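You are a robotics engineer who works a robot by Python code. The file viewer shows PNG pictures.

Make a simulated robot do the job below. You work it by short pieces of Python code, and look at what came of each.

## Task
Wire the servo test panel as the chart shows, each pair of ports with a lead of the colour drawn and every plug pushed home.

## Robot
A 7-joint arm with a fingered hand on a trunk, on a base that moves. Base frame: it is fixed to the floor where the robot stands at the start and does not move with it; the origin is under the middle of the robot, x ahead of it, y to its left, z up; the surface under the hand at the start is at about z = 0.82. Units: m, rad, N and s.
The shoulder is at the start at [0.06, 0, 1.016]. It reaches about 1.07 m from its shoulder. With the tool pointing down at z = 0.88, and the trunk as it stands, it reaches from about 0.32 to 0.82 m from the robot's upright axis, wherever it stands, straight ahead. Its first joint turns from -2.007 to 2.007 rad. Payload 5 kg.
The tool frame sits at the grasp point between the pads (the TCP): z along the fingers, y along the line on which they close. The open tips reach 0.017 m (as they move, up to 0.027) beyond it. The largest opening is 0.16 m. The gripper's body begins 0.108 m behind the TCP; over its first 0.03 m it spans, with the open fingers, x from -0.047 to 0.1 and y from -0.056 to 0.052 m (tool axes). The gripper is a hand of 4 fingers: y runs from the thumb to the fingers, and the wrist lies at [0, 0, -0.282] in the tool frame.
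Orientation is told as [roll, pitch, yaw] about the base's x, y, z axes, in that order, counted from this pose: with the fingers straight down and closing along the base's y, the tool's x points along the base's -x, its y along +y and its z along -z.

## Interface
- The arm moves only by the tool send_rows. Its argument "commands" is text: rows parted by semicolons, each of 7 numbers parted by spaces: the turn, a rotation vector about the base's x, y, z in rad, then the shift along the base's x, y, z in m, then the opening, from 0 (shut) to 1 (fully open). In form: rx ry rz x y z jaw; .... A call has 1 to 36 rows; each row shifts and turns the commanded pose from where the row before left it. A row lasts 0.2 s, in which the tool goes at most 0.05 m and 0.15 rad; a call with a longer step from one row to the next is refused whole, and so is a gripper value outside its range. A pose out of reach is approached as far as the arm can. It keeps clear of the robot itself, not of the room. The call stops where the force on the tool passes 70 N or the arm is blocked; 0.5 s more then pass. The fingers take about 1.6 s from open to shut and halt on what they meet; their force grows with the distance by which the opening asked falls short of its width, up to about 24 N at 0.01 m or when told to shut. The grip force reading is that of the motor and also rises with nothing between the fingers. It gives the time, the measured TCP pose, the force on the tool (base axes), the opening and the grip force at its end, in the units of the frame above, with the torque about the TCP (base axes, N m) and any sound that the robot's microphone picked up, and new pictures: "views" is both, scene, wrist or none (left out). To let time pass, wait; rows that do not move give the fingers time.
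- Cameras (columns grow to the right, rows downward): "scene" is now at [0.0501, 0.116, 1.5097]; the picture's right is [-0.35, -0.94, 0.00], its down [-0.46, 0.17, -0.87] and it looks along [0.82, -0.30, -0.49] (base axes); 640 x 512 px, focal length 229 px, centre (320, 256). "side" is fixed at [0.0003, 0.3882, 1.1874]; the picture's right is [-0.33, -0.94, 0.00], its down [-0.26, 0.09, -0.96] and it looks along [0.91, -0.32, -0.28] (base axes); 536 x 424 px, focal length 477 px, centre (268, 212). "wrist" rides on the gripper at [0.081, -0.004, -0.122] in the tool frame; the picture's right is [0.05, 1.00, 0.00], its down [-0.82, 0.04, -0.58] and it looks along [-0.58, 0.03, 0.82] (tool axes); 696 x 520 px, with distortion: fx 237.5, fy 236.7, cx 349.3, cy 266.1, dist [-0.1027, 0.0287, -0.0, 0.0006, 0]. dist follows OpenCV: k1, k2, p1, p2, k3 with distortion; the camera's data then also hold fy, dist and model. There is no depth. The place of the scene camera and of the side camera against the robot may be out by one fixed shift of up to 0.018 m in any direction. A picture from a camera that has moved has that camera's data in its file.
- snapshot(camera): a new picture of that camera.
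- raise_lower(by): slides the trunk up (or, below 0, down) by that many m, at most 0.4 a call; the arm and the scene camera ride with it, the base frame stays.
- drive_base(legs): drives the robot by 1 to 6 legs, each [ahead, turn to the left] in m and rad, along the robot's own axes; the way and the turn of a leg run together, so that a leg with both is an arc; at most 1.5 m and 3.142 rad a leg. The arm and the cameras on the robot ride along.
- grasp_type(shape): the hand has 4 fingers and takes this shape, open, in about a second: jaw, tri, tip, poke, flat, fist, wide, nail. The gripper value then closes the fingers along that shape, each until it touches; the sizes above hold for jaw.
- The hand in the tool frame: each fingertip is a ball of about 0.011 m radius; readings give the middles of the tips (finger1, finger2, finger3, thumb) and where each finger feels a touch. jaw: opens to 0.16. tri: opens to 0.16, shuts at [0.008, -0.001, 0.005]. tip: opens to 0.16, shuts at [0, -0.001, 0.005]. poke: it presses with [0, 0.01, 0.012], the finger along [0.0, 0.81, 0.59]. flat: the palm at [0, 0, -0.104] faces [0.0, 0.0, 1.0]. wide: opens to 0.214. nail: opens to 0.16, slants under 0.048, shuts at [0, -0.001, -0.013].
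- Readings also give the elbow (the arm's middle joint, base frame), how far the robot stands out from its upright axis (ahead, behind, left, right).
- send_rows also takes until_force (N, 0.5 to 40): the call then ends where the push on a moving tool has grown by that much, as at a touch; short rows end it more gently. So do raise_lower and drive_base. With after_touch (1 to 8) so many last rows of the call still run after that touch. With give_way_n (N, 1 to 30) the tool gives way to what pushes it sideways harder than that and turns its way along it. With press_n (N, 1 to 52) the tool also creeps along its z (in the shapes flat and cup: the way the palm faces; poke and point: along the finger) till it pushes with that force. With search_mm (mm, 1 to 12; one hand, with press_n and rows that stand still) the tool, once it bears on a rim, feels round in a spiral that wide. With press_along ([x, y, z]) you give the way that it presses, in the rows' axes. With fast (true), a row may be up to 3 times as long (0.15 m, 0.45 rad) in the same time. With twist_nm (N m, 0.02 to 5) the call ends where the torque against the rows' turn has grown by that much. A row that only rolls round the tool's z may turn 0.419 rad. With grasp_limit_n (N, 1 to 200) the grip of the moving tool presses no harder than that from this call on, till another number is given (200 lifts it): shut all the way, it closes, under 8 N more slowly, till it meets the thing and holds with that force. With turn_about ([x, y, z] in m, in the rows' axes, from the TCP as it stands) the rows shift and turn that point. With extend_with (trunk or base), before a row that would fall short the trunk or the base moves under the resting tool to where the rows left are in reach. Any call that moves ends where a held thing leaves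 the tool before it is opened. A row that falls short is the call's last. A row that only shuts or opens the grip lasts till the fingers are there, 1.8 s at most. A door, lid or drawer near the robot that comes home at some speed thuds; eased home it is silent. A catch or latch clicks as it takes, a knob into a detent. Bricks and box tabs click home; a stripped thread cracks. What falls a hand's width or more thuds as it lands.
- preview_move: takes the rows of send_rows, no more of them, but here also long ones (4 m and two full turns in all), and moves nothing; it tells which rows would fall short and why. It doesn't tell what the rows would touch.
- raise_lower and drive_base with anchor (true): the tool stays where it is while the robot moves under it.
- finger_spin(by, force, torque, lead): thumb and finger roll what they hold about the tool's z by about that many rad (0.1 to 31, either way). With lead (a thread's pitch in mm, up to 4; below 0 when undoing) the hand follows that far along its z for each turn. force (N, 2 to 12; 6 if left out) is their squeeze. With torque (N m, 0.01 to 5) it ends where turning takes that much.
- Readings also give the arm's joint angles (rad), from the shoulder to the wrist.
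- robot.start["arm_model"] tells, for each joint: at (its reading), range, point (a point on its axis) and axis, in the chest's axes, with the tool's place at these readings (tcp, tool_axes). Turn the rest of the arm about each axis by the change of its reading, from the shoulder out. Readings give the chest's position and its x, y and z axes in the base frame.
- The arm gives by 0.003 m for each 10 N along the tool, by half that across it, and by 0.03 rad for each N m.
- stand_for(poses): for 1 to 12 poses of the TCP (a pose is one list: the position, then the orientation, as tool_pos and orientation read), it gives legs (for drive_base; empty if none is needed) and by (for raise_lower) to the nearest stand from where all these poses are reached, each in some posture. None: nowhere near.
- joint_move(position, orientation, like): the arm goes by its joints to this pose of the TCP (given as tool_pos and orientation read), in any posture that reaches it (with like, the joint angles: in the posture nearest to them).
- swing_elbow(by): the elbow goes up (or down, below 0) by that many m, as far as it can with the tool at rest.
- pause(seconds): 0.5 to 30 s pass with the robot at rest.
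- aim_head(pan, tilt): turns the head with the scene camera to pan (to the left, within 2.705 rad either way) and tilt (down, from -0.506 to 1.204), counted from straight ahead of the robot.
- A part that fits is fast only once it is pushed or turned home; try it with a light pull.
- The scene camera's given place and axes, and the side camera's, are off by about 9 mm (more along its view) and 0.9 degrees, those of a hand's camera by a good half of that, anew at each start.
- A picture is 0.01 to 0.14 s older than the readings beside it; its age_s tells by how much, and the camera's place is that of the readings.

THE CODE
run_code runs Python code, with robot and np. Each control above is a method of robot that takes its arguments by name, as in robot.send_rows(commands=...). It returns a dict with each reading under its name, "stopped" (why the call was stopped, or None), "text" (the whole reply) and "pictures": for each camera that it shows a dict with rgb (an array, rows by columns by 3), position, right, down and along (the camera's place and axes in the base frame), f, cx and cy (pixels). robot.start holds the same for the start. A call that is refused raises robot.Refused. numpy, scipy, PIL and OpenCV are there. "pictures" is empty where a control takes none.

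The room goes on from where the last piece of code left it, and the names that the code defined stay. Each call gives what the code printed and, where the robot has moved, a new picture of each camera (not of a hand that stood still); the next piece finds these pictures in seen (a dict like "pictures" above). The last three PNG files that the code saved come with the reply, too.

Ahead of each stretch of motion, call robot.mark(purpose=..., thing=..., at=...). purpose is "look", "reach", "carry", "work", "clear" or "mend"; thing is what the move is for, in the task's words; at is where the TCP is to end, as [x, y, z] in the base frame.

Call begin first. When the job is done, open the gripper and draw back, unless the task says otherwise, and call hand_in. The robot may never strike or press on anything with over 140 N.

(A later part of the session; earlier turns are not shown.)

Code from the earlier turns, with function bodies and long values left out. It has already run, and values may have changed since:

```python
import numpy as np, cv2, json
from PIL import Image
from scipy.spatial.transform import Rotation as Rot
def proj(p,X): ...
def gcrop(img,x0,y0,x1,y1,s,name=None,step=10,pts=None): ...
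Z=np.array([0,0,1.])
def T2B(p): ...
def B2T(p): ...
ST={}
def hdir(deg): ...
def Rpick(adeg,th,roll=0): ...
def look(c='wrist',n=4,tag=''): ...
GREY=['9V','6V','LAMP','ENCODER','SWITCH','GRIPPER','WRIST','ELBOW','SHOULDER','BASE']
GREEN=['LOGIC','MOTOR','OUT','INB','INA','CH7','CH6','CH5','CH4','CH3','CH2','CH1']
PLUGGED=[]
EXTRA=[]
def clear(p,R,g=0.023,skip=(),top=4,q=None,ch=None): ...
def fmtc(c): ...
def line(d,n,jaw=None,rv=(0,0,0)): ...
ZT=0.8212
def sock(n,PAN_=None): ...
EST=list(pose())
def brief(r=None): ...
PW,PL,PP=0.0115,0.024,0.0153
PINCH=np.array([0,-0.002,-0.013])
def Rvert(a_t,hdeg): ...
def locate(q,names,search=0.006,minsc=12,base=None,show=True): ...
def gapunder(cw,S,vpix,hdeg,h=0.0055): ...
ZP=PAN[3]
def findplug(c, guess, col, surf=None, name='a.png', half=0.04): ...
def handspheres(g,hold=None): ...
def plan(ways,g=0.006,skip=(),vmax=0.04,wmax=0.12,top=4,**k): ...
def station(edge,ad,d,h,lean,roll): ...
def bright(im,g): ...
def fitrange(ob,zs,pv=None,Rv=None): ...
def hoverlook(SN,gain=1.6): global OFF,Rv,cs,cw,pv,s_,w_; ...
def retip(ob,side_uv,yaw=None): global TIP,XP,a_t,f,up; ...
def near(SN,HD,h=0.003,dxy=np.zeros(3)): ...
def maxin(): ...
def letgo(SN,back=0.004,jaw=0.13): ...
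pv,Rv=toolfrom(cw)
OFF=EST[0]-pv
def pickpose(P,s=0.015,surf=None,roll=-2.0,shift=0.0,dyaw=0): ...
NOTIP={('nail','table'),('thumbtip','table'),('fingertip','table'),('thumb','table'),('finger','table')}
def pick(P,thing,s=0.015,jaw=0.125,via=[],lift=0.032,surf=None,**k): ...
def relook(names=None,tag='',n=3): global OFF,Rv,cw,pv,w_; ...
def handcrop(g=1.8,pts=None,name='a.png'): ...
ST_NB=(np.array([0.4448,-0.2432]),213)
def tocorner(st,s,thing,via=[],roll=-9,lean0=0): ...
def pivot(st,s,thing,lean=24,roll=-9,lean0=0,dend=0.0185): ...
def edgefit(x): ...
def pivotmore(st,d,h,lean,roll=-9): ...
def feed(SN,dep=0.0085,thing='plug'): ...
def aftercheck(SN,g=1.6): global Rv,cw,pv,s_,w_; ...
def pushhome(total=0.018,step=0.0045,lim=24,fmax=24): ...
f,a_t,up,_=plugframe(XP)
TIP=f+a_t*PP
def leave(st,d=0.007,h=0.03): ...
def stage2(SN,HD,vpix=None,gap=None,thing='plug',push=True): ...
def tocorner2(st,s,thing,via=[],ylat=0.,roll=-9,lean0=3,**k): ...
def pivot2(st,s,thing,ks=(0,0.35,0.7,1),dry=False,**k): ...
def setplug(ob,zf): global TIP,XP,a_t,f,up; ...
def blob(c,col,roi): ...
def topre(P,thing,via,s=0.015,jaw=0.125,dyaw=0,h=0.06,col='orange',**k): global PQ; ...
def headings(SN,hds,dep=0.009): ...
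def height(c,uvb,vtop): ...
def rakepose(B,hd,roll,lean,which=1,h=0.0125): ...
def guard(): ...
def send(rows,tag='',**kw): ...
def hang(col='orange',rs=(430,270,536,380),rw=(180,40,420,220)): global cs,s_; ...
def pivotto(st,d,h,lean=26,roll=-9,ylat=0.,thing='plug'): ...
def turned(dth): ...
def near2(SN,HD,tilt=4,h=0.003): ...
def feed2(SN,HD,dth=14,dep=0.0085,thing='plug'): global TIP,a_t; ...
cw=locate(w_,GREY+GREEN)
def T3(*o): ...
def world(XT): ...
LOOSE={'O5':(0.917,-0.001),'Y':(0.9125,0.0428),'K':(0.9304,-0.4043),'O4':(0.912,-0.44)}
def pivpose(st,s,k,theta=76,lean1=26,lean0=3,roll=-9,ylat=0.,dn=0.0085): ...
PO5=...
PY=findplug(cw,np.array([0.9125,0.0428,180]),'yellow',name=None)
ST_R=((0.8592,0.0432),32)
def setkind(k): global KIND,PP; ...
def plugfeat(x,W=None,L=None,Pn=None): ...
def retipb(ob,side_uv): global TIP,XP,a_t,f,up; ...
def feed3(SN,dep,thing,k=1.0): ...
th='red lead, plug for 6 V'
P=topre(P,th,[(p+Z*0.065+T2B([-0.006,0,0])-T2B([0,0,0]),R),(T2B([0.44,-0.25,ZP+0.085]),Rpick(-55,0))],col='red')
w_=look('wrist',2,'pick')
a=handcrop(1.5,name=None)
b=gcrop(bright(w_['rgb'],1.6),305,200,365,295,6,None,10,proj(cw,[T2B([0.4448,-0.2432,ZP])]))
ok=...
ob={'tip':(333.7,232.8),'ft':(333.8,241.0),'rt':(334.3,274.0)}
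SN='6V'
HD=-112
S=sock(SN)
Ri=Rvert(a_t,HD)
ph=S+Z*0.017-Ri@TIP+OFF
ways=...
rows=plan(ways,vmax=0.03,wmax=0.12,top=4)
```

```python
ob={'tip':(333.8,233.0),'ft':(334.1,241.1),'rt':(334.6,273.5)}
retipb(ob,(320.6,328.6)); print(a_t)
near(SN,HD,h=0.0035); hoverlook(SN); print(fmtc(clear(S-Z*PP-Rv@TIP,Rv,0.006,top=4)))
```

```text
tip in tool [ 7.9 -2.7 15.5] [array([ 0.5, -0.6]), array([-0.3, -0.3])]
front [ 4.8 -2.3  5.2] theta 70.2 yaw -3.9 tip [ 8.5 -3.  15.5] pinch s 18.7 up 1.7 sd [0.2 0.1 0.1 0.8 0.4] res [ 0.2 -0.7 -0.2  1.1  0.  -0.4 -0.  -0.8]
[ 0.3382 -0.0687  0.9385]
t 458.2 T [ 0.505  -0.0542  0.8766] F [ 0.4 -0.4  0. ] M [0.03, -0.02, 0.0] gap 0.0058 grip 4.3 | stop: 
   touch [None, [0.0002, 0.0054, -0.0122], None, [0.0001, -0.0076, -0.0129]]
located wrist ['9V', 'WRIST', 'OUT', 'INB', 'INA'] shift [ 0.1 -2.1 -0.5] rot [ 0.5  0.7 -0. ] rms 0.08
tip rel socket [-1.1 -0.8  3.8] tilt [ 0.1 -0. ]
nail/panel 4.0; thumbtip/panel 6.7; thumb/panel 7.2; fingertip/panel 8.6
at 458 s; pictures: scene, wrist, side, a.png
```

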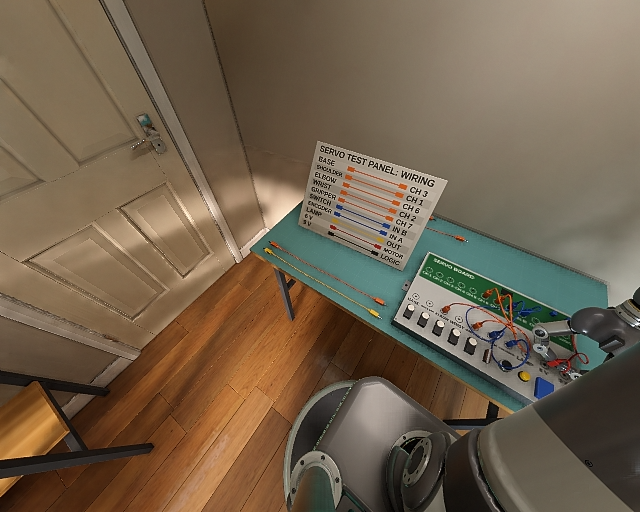

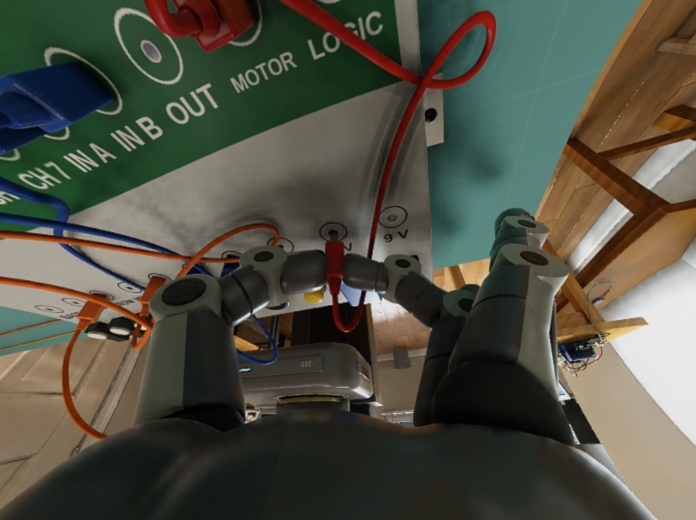

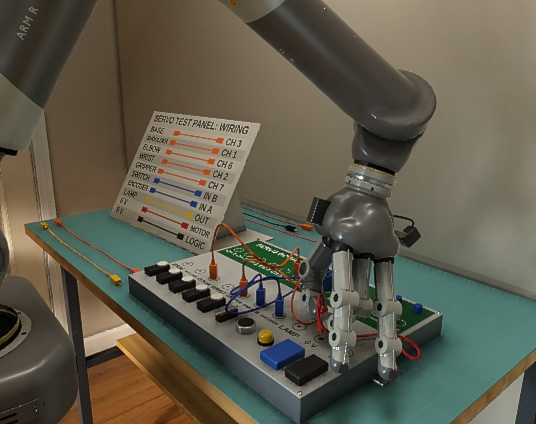

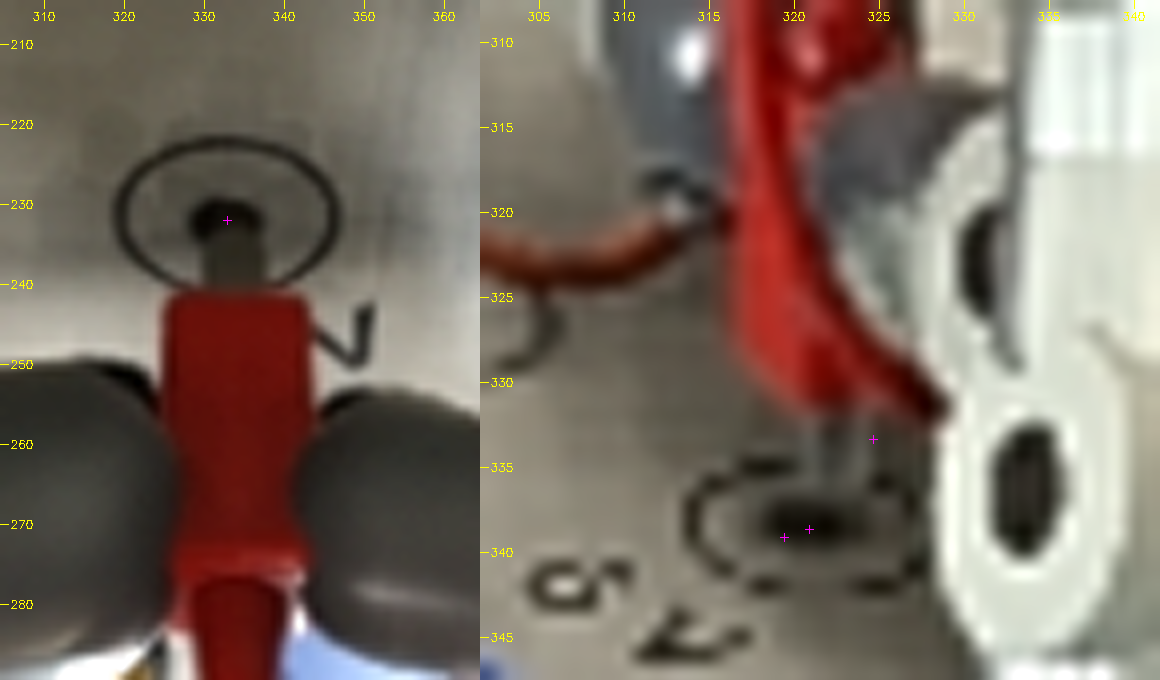

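```python
ok=feed3(SN,0.0065,'red plug',1.05)
if ok: print(pushhome(total=0.0135,lim=18))
aftercheck(SN,1.8)
```

```text
t 460.3 T [ 0.5078 -0.0522  0.8716] F [ 0.1 -1.3  1. ] M [-0.01, 0.0, -0.01] gap 0.0044 grip 7.9 | stop: stopped in row 6: the force on the tool changed by as much as was aske
   touch [None, [0.0005, 0.0044, -0.0082], None, [0.001, -0.0069, -0.008]]
NOT IN
tip rel socket [ 0.6  1.  -2.1]
at 460 s; pictures: scene, wrist, side, a.png
```

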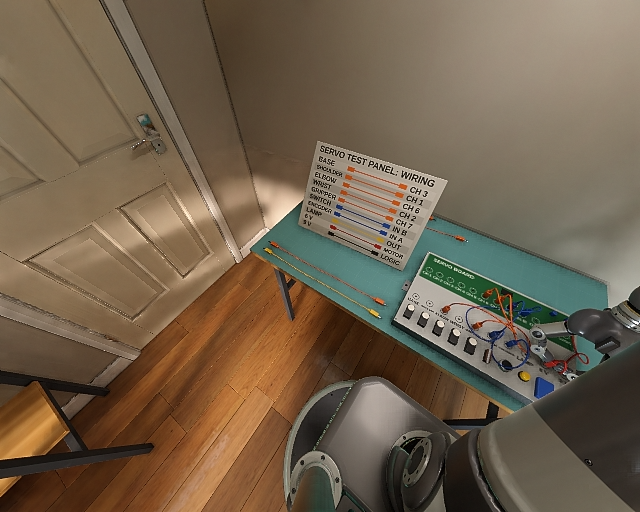

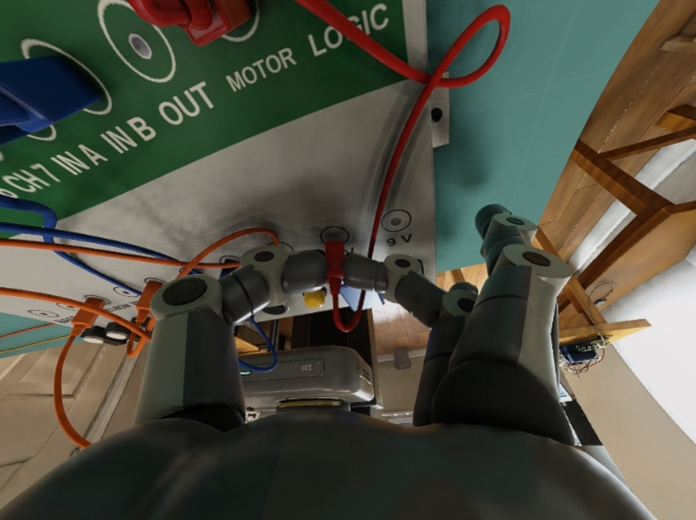

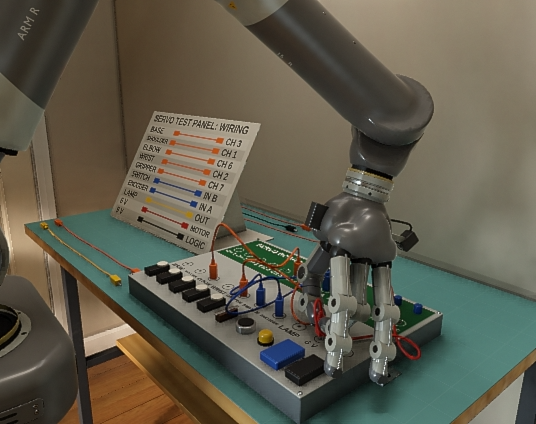

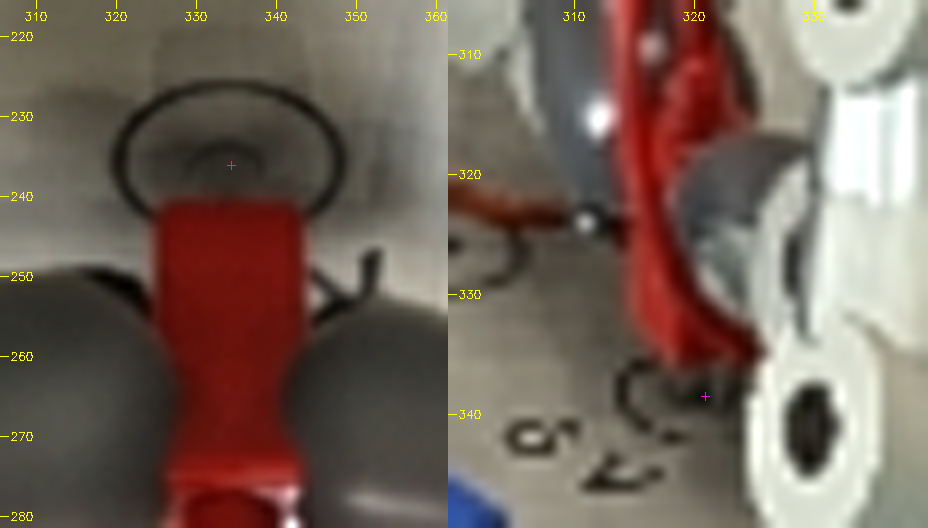

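```python
robot.mark(purpose='work',thing='red plug home in 6 V',at=list(EST[0]-Z*0.009))
d=T2B([-0.0005,-0.0008,0])-T2B([0,0,0]); r=send(line(d-Z*0.0045,3,0.0),until_force=7); brief()
print(pushhome(total=0.0135,lim=18)); aftercheck(SN,1.8)
```

```text
t 461.4 T [ 0.5072 -0.0538  0.8685] F [3.  0.5 6.2] M [0.0, -0.03, 0.03] gap 0.0047 grip 8.4 | stop: 
   touch [None, [0.0006, 0.0047, -0.0077], None, [0.0021, -0.008, -0.0054]]
  F [ 2.6 -3.   6.4] z 0.8653  
  F [ 2.  -0.7 10.5] z 0.8624 snap 
** tool is 6.7 mm from its aim
  F [ 4.4  1.8 16.8] z 0.8616
True
tip rel socket [  0.9  -0.3 -12.8]
at 464 s; pictures: scene, wrist, side, a.png
```

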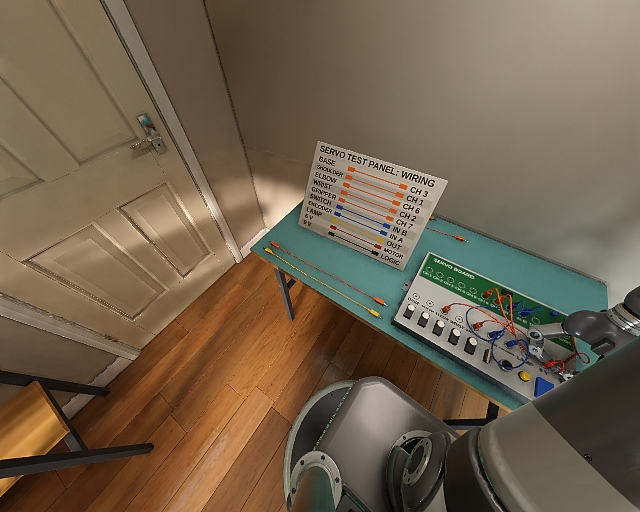

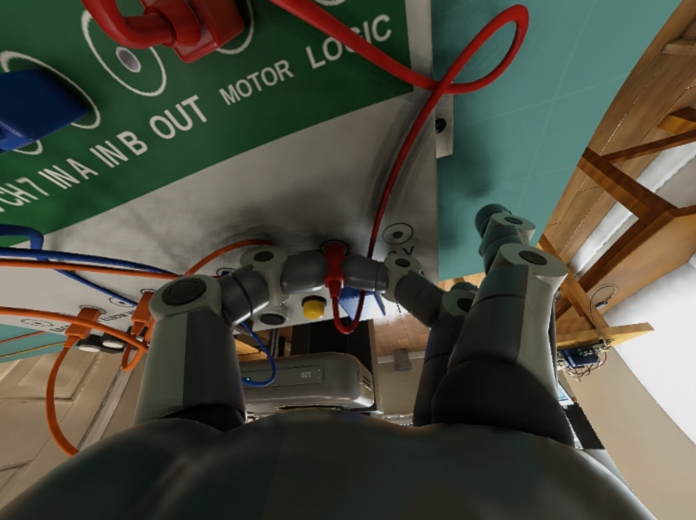

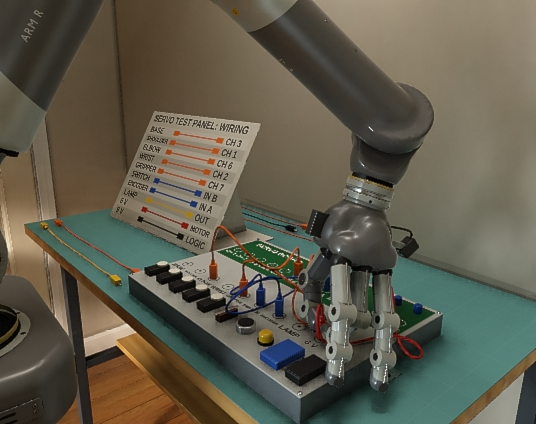

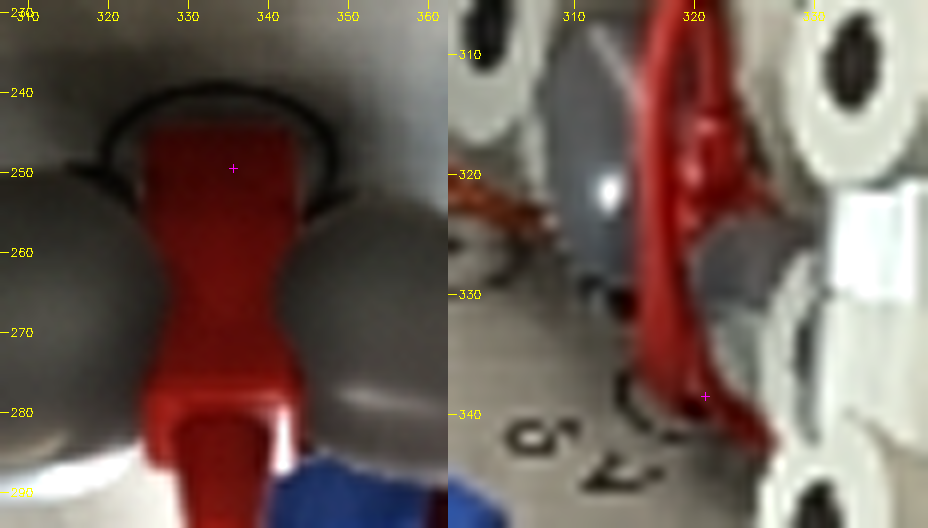

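```python
print('gap',gapunder(cw,S,244.5,HD)); PLUGGED.append('6V'); setkind('jack')
letgo(SN); p,R=EST; th='orange lead 3, plug for CH 2'; del LOOSE['O5']
pg,Rg=pickpose(PO5,0.0155,None,dyaw=-27); print(fmtc(clear(pg,Rg,0.024,NOTIP,top=4)))
ways=[(p+Z*0.075,R,0.155),(T2B([0.56,-0.05,ZP+0.14]),Rpick(-70,0),0.155),(T2B([0.72,-0.03,ZP+0.15]),Rpick(20,0),0.155),(T2B([0.87,-0.005,ZP+0.11]),Rpick(110,0),0.155),(pg+Z*0.075,Rg,0.155),(pg+Z*0.05,Rg,0.155)]
rows=plan(ways,g=0.024,top=4,wmax=0.14)
if rows is not None:
    robot.mark(purpose='reach',thing=th,at=list(pg)); send(rows); brief(); relook(tag='pre'); print(B2T(ST['elbow']),np.round(ST['joint angles'],2))
    PO5=findplug(cw,PO5,'orange'); PY=findplug(cw,PY,'yellow',name=None)
```

```text
gap 0.5292557776689958
finger/loose Y 1.8; fingertip/loose Y 8.8; thumb/panel 13.8; spare/table 14.0
clearance: thumbtip/plug 6V 4.2@0; fingertip/plug 6V 5.1@0; nail/plug 6V 6.3@0; thumb/plug 6V 9.9@0 | rows 39 q [-0.66  0.1  -0.01  2.23 -0.21  0.96 -2.36]
t 474.5 T [0.9202 0.004  0.8704] F [-1.   0.3  0.4] M [-0.02, 0.02, 0.02] gap 0.0232 grip 0.0 | stop: 
OFF [ 3.5 -1.1 -0.4]
[0.7402 0.2477 1.3965] [-0.63  0.1   0.04  2.24 -0.22  0.96 -2.34]
orange plug at [0.917  0.0003] dir 181.8 fit 0.99
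yellow plug at [0.9134 0.0443] dir 175.5 fit 0.99
at 474 s; pictures: scene, wrist, side, a.png
```

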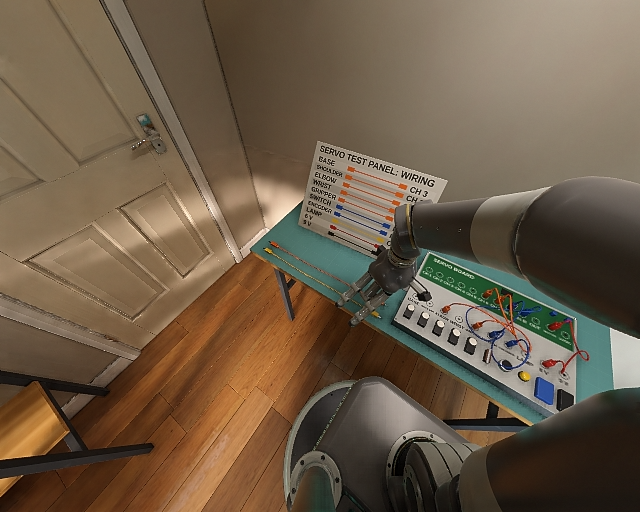

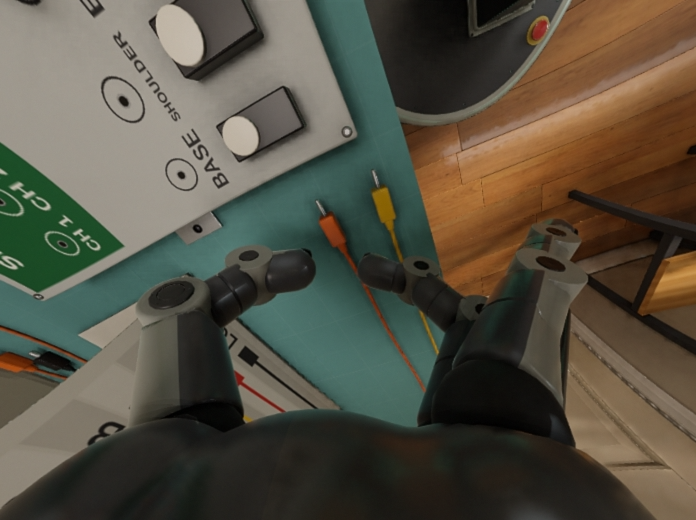

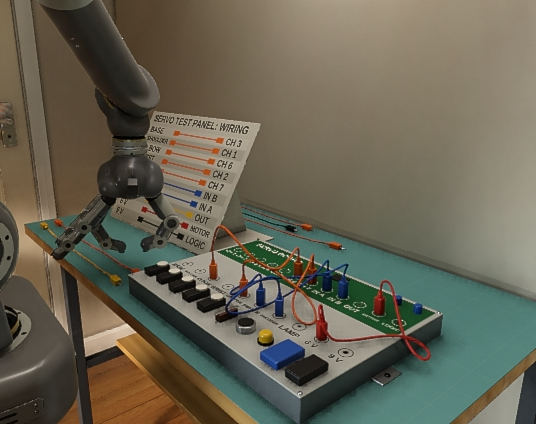

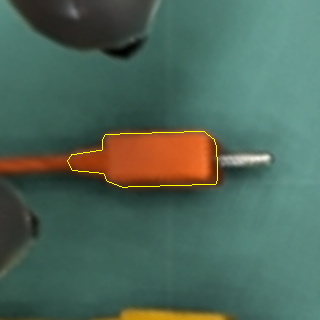

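```python
LOOSE['Y']=tuple(PY[:2])
ok=pick(PO5,th,s=0.0158,jaw=0.155,lift=0.05,dyaw=-29); print(ok)
w_=look('wrist',2,'pick'); handcrop(1.5)
```

```text
at grip: finger/loose Y 1.6; fingertip/loose Y 7.9; thumb/panel 12.4
clearance: finger/loose Y 8.3@1; fingertip/loose Y 11.6@1; spare/table 17.0@1; thumb/panel 18.2@1 | rows 2 q [-0.63  0.19  0.04  2.26 -0.18  0.82 -2.3 ]
t 477.0 T [ 0.9259 -0.0001  0.8185] F [-0.4  0.4  0.7] M [-0.03, -0.01, 0.01] gap 0.0234 grip 0.2 | stop: stopped in row 6: the force on the tool changed by as much as was aske
   touch [None, None, None, [-0.0004, -0.0246, -0.0016]]
over surface -2.7
t 479.8 T [ 0.9251 -0.0004  0.8685] F [ 0.7 -0.6 -0.3] M [0.03, 0.03, 0.03] gap 0.0094 grip 5.5 | stop: 
   touch [None, [-0.0016, 0.0047, -0.0131], None, [0.0022, -0.008, -0.0138]]
True
at 480 s; pictures: scene, wrist, side, a.png
```

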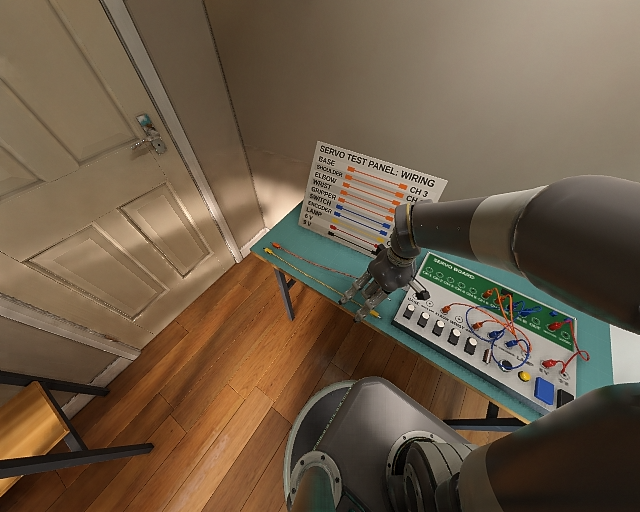

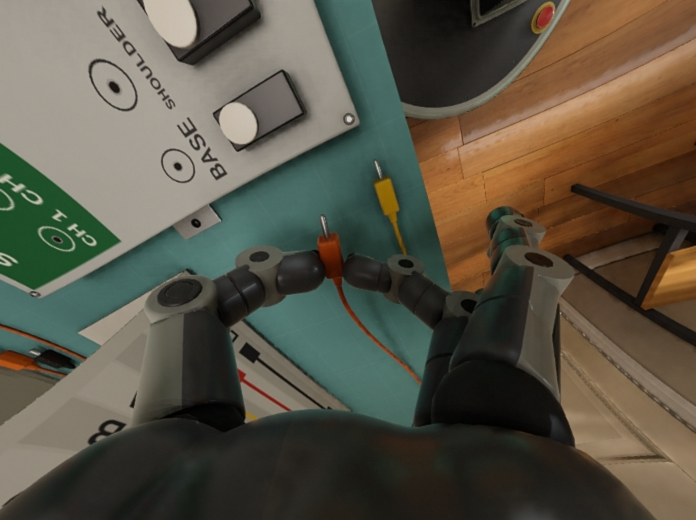

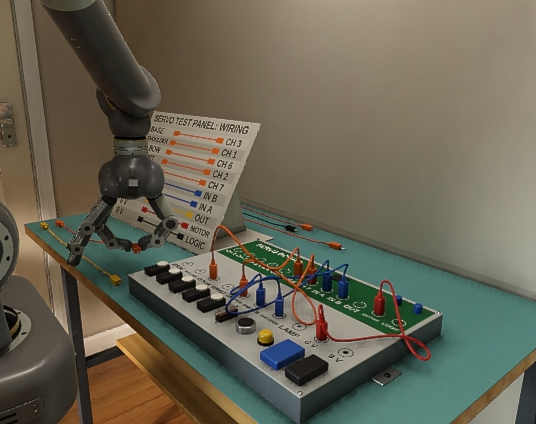

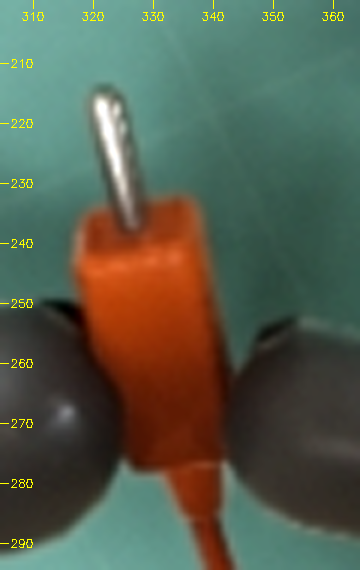

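```python
ok=tocorner2(ST_R,0.017,th,ylat=-0.003,via=[(T2B([0.905,0.025,0.895]),Rpick(95,0,-2),0.)]); print(ok,np.round(ST['joint angles'],2))
b=gcrop(bright(w_['rgb'],1.5),305,200,365,295,6,None,10,proj(cw,[T2B([0.8592,0.0432,ZP])])); OFF_FF=OFF.copy()
if ok: ok=pivot2(ST_R,0.017,th,ylat=-0.003,theta=79)
Image.fromarray(np.hstack([b,handcrop(1.6,name=None)])).save('a.png')
```

```text
clearance: nail/panel 11.8@23; thumbtip/panel 16.9@23; fingertip/panel 18.0@23; thumb/panel 20.6@23 | rows 24 q [-0.55 -0.09  0.05  2.48 -0.12  0.8  -0.29]
t 485.0 T [0.8734 0.0509 0.8641] F [ 0.  -0.4 -0.1] M [-0.01, 0.05, 0.0] gap 0.0094 grip 4.7 | stop: 
   touch [None, [-0.0026, 0.0052, -0.0123], None, [0.0015, -0.0078, -0.0134]]
OFF [ 1.9 -0.8 -0.6]
True [-0.52 -0.09  0.08  2.49 -0.11  0.8  -0.29]
clearance: fingertip/panel 7.0@10; spare/table 7.2@10; spare/parts 7.4@10 | rows 11 q [-0.39  0.04 -0.16  2.54  0.52  0.87 -1.25]
t 487.8 T [0.8766 0.0539 0.8407] F [0.1 1.  0.5] M [-0.05, -0.01, -0.02] gap 0.0068 grip 4.8 | stop: 
   touch [None, [-0.0001, 0.0036, -0.0121], None, [0.0002, -0.0077, -0.0124]]
no rings
OFF [-0.7 -0.6 -0.5]
visual - wanted [2.8 0.2 1. ]
at 488 s; pictures: scene, wrist, side, a.png
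```

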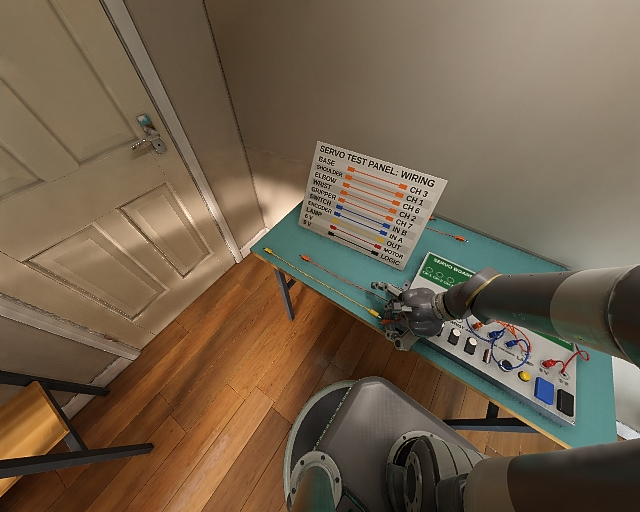

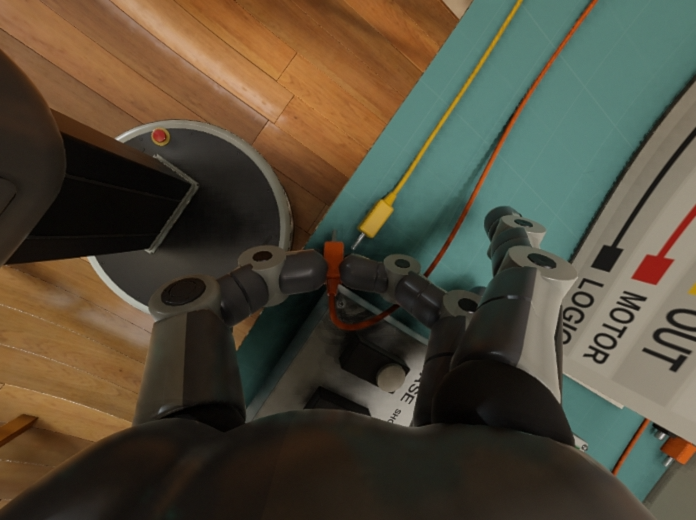

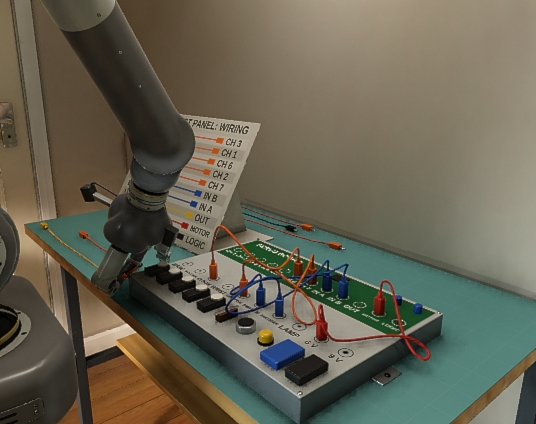

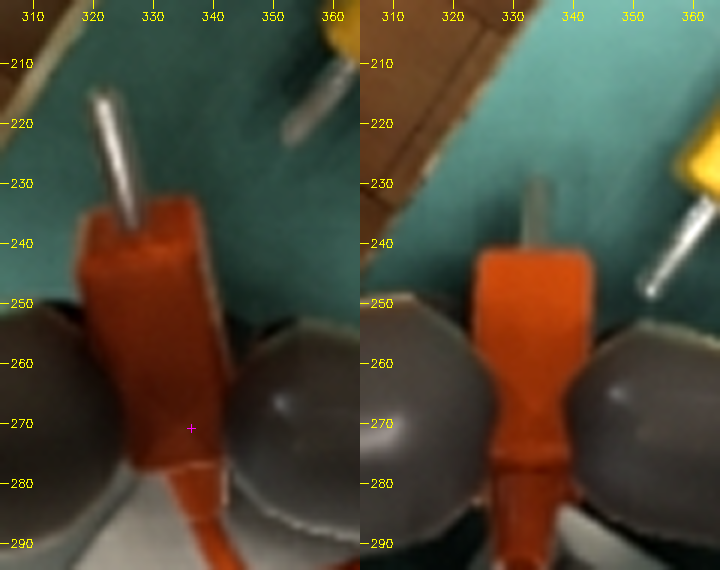

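```python
ob={'tip':(333.8,228.7),'ft':(333.5,241.0),'rt':(333.0,276.5)}
fitrange(ob,[0.004,0.006,0.008],pv,Rv)
def nudge(st,dd,dh,thing,dlean=0):
    d=-hdir(st[1])*dd-Z*dh; R=Rot.from_rotvec(-hdir(st[1]+90)*np.radians(dlean)).as_matrix()@EST[1]; p=EST[0]+d+(EST[1]-R)@PINCH
    print(fmtc(clear(p,R,0.006,top=3))); rows=plan([(p,R,0.)],vmax=0.002,wmax=0.04,top=1)
    if rows is None: return
    robot.mark(purpose='work',thing=thing,at=list(p)); send(rows,until_force=4.5); brief(); relook(tag='pivot')
nudge(ST_R,0.0028,0.0018,th); handcrop(1.6)
```

```text
zf 4 theta 66.0 yaw -2.6 s 17.7 up 2.0 res 0.78 tip over table 8.0
zf 6 theta 64.9 yaw -2.6 s 19.0 up 4.2 res 0.86 tip over table 5.9
zf 8 theta 63.9 yaw -2.6 s 20.3 up 6.4 res 0.94 tip over table 3.9
fingertip/panel 4.9; spare/parts 5.4; spare/table 6.0
clearance: fingertip/panel 4.9@1 | rows 2 q [-0.37  0.04 -0.14  2.54  0.53  0.87 -1.26]
t 488.9 T [0.8761 0.0517 0.8372] F [-0.5  2.2  1.8] M [-0.03, 0.0, -0.02] gap 0.0068 grip 5.0 | stop: 
   touch [None, [-0.0012, 0.0029, -0.0096], None, [-0.0001, -0.0087, -0.0144]]
no rings
OFF [-2.4 -0.7 -1.2]
at 489 s; pictures: scene, wrist, side, a.png
```

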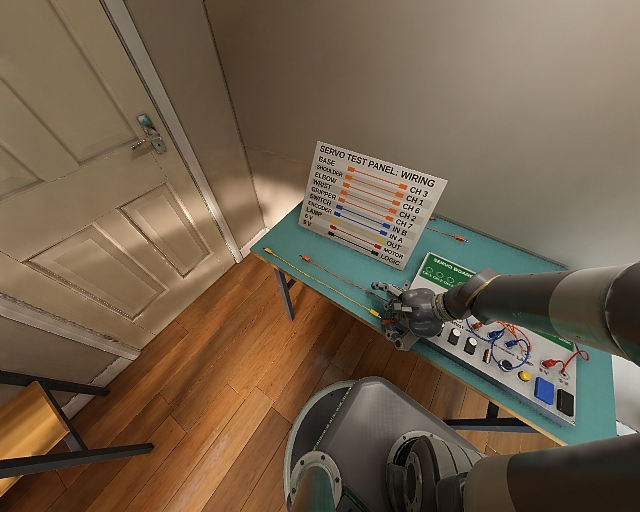

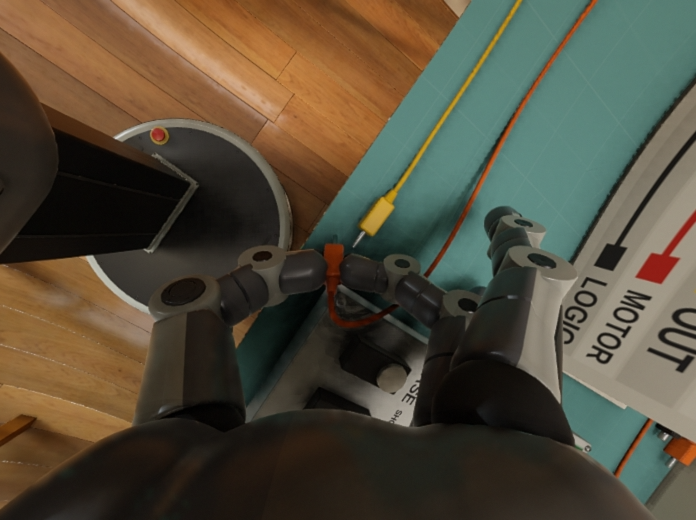

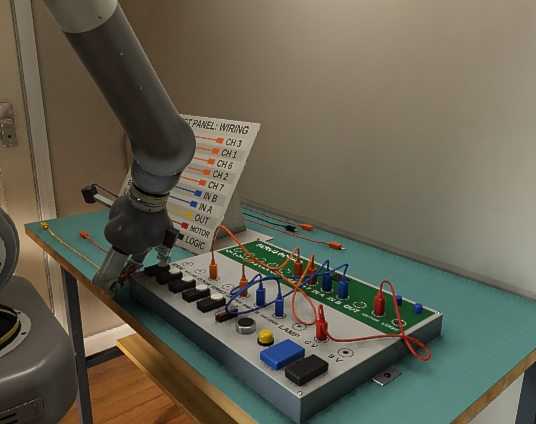

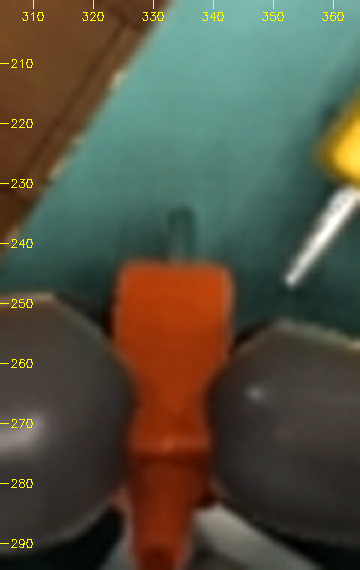

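```python
ob={'tip':(334.6,233.8),'ft':(333.6,243.0),'rt':(332.6,274.0)}; fitrange(ob,[0.005,0.007],pv,Rv); setplug(ob,0.007)
SN='CH2'; S=sock(SN)
for hd in (-10,0,10):
    Ri=Rvert(a_t,hd); print(hd,fmtc(clear(S-Z*PP-Ri@TIP,Ri,0.006,top=6)))
Rh=Rpick(45,0,0)
ways=leave(ST_R)+[(T2B([0.95,0.02,1.05]),Rpick(42,5,0),0.),(T2B([1.02,-0.005,1.178]),Rh,0.)]
rows=plan(ways,vmax=0.025,wmax=0.12,top=3)
if rows is not None:
    robot.mark(purpose='carry',thing='orange lead 3',at=list(ways[-1][0])); send(rows); brief()
```

```text
zf 5 theta 75.2 yaw -1.5 s 18.1 up 2.0 res 0.71 tip over table 3.2
zf 7 theta 74.4 yaw -1.5 s 19.7 up 3.8 res 0.76 tip over table 1.0
TIP [ 5.7 -2.9 21.7] axis [ 0.27 -0.03  0.96]
-10 camera/chart 3.8; nail/panel 5.6; thumbtip/panel 8.5; fingertip/panel 9.1; thumb/panel 9.2; finger/panel 10.9
0 nail/panel 5.6; thumbtip/panel 8.5; fingertip/panel 9.1; thumb/panel 9.2; finger/panel 10.9; spare/panel 11.2
10 nail/panel 5.6; spare/panel 5.6; thumbtip/panel 8.5; fingertip/panel 9.1; thumb/panel 9.2; finger/panel 10.9
clearance: fingertip/panel 11.4@0; spare/table 12.6@0; finger/panel 13.3@0 | rows 18 q [-0.63  0.07  0.23  1.45 -0.67  1.99 -0.63]
t 492.8 T [ 1.0201 -0.0061  1.1783] F [ 0.4  0.1 -0.5] M [0.02, 0.03, 0.01] gap 0.0067 grip 5.2 | stop: 
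   touch [None, [0.0003, 0.0051, -0.0134], None, [0.0003, -0.0078, -0.0129]]
at 493 s; pictures: scene, wrist, side
```

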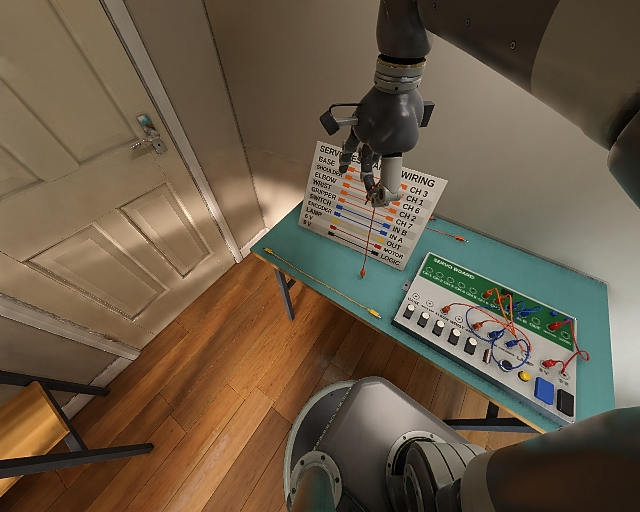

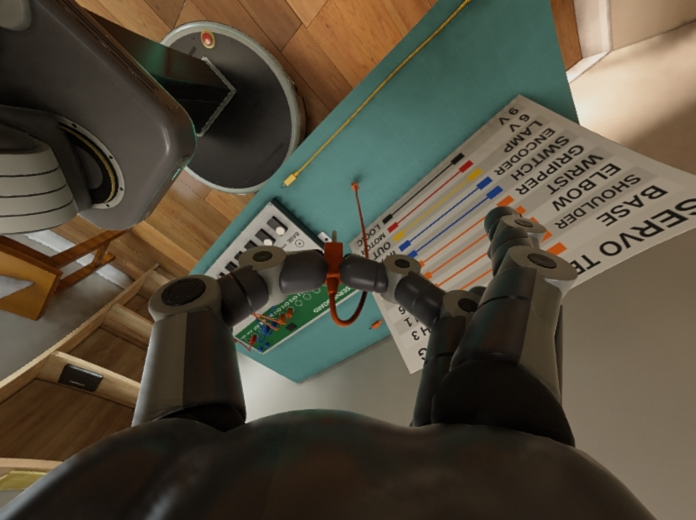

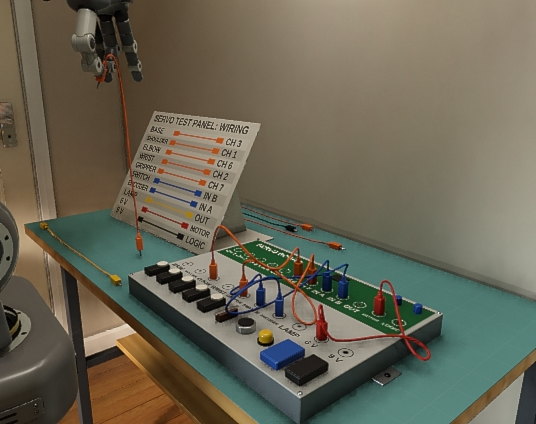

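```python
s_=look('side',1,'dangle'); cs=locate(s_,GREY+GREEN,minsc=9,show=False); sc=look('scene',1,'dangle'); csc=locate(sc,GREY+GREEN,minsc=5,show=False)
A=blob(s_,'orange',(90,215,170,275)); B=blob(sc,'orange',(335,255,390,300)); print(A,B)
if A and B: X=T3((cs,A[0]),(csc,B[0])); print('tip over table',X[2]-0.027-ZT)
Image.fromarray(np.hstack([gcrop(s_['rgb'],90,200,170,280,5),gcrop(sc['rgb'],325,240,405,320,5)])).save('a.png')
```

```text
[array([136.1, 243.5])] [array([359.5, 273.5])]
[ 1.008  -0.042   0.8485] [[-0.7, 0.5], [0.4, -0.4]]
tip over table 0.0003199836923174493
at 495 s; pictures: a.png
```

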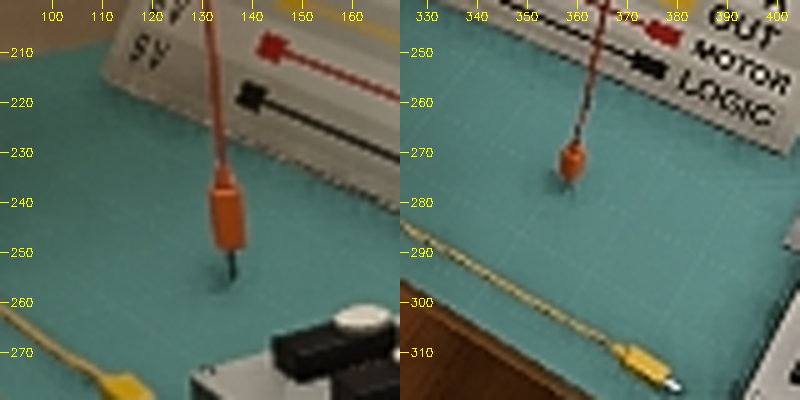

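```python
HD=3; Ri=Rvert(a_t,HD); OFF=np.zeros(3); ph=S+Z*0.018-Ri@TIP
ways=[(T2B([1.018,0.036,1.181]),Rh,0.),(T2B([1.014,0.032,1.162]),Rh,0.),(T2B([0.985,-0.03,1.11]),Rh,0.),(T2B([0.90,-0.085,1.04]),Rpick(35,-5,0),0.),(ph+Z*0.07+T2B([-0.005,0.025,0])-T2B([0,0,0]),Rvert(a_t,12),0.),(ph+Z*0.025,Ri,0.),(ph,Ri,0.)]
rows=plan(ways,vmax=0.018,top=5)
if rows is not None:
    robot.mark(purpose='carry',thing=th,at=list(ph)); send(rows); brief(); hoverlook(SN)
```

```text
clearance: spare/chart 21.6@21; spare/panel 30.3@29; nail/panel 38.9@29; palm/chart 40.4@29; thumbtip/panel 41.8@29 | rows 30 q [-0.42  0.34 -0.01  1.85 -0.64  1.2   0.15]
t 500.9 T [ 0.8009 -0.1751  0.8941] F [ 0.3  1.2 -0.8] M [0.02, -0.01, 0.01] gap 0.0067 grip 4.9 | stop: 
   touch [None, [0.0, 0.0044, -0.0129], None, [0.0003, -0.0086, -0.0124]]
located wrist ['ELBOW', 'SHOULDER', 'BASE', 'CH5', 'CH2', 'CH1'] shift [-0.8  0.8 -0.9] rot [ 1.9  1.3 -0.3] rms 0.05
tip rel socket [ 1.7 -0.8 16.2] tilt [0.  0.2]
at 501 s; pictures: scene, wrist, side, a.png
```

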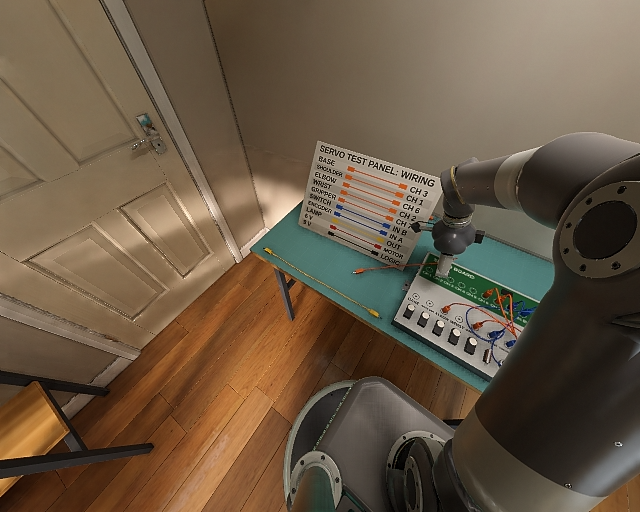

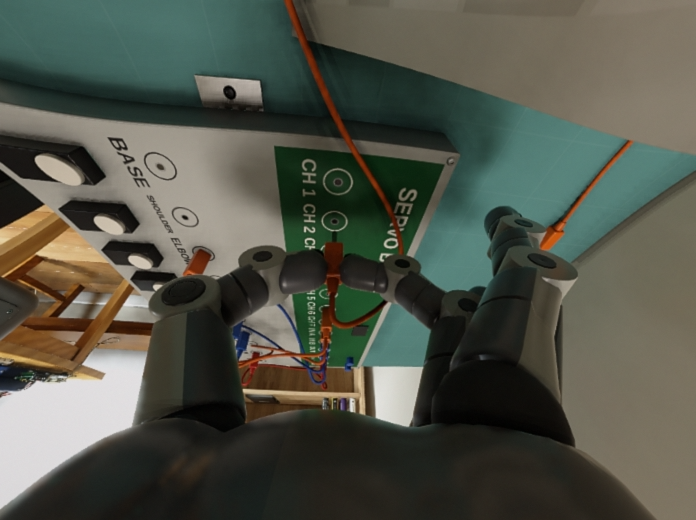

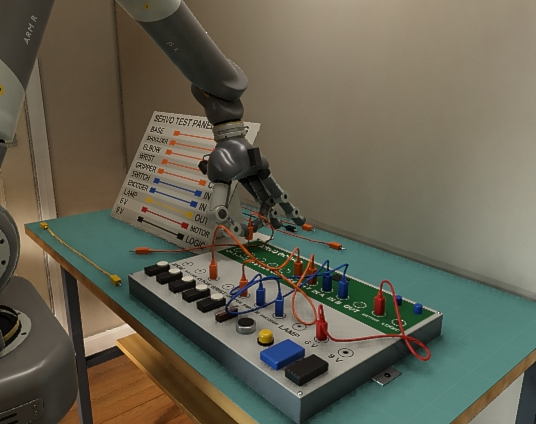

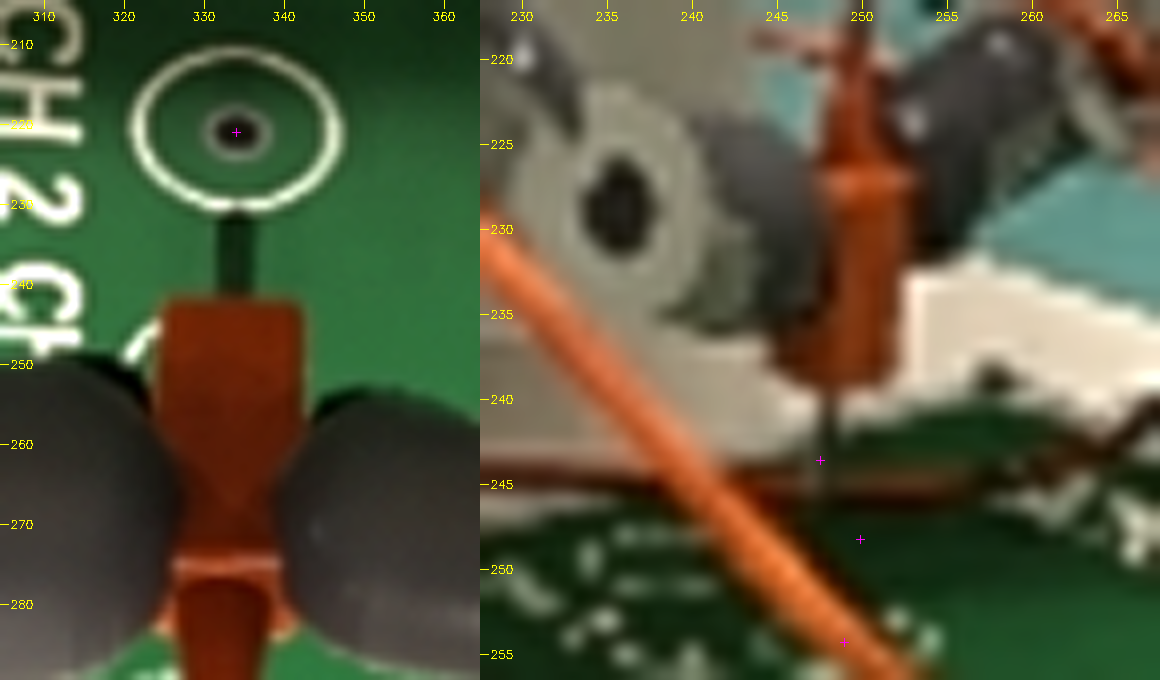

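```python
ob={'tip':(334.1,230.7),'ft':(333.5,241.9),'rt':(333.0,275.0)}
retip(ob,(247.9,246.3)); print(a_t); Ri=Rvert(a_t,HD); print(fmtc(clear(S-Z*PP-Ri@TIP,Ri,0.006,top=7)))
near(SN,HD); hoverlook(SN)
```

```text
tip in tool [ 8.  -3.2 22.4] [array([0., 0.]), array([-0.,  0.])]
front [ 2.3 -2.6  8.2] theta 68.7 yaw -2.3 tip [ 7.8 -3.3 22.4] pinch s 20.6 up 5.6 sd [0.2 0.1 0.1 0.8 0.4] res [-0.2 -1.3  0.4  2.4 -0.2 -1.1 -0.  -0.5]
[ 0.3633 -0.0408  0.9308]
nail/panel 6.1; spare/panel 9.0; thumbtip/panel 9.1; thumb/panel 9.7; fingertip/panel 10.2; finger/panel 12.1; palm/chart 20.2
t 502.4 T [ 0.8005 -0.1746  0.8844] F [ 0.3 -0.6 -1. ] M [0.01, -0.03, -0.04] gap 0.0067 grip 4.6 | stop: 
   touch [None, [0.0, 0.0027, -0.0134], None, [-0.0003, -0.0081, -0.0137]]
located wrist ['ELBOW', 'SHOULDER', 'BASE', 'CH5', 'CH2', 'CH1'] shift [ 1.1  0.5 -0.4] rot [ 0.5 -0.8  1.4] rms 0.03
tip rel socket [-0.3 -0.   3.5] tilt [-0.  -0.2]
at 502 s; pictures: scene, wrist, side, a.png
```

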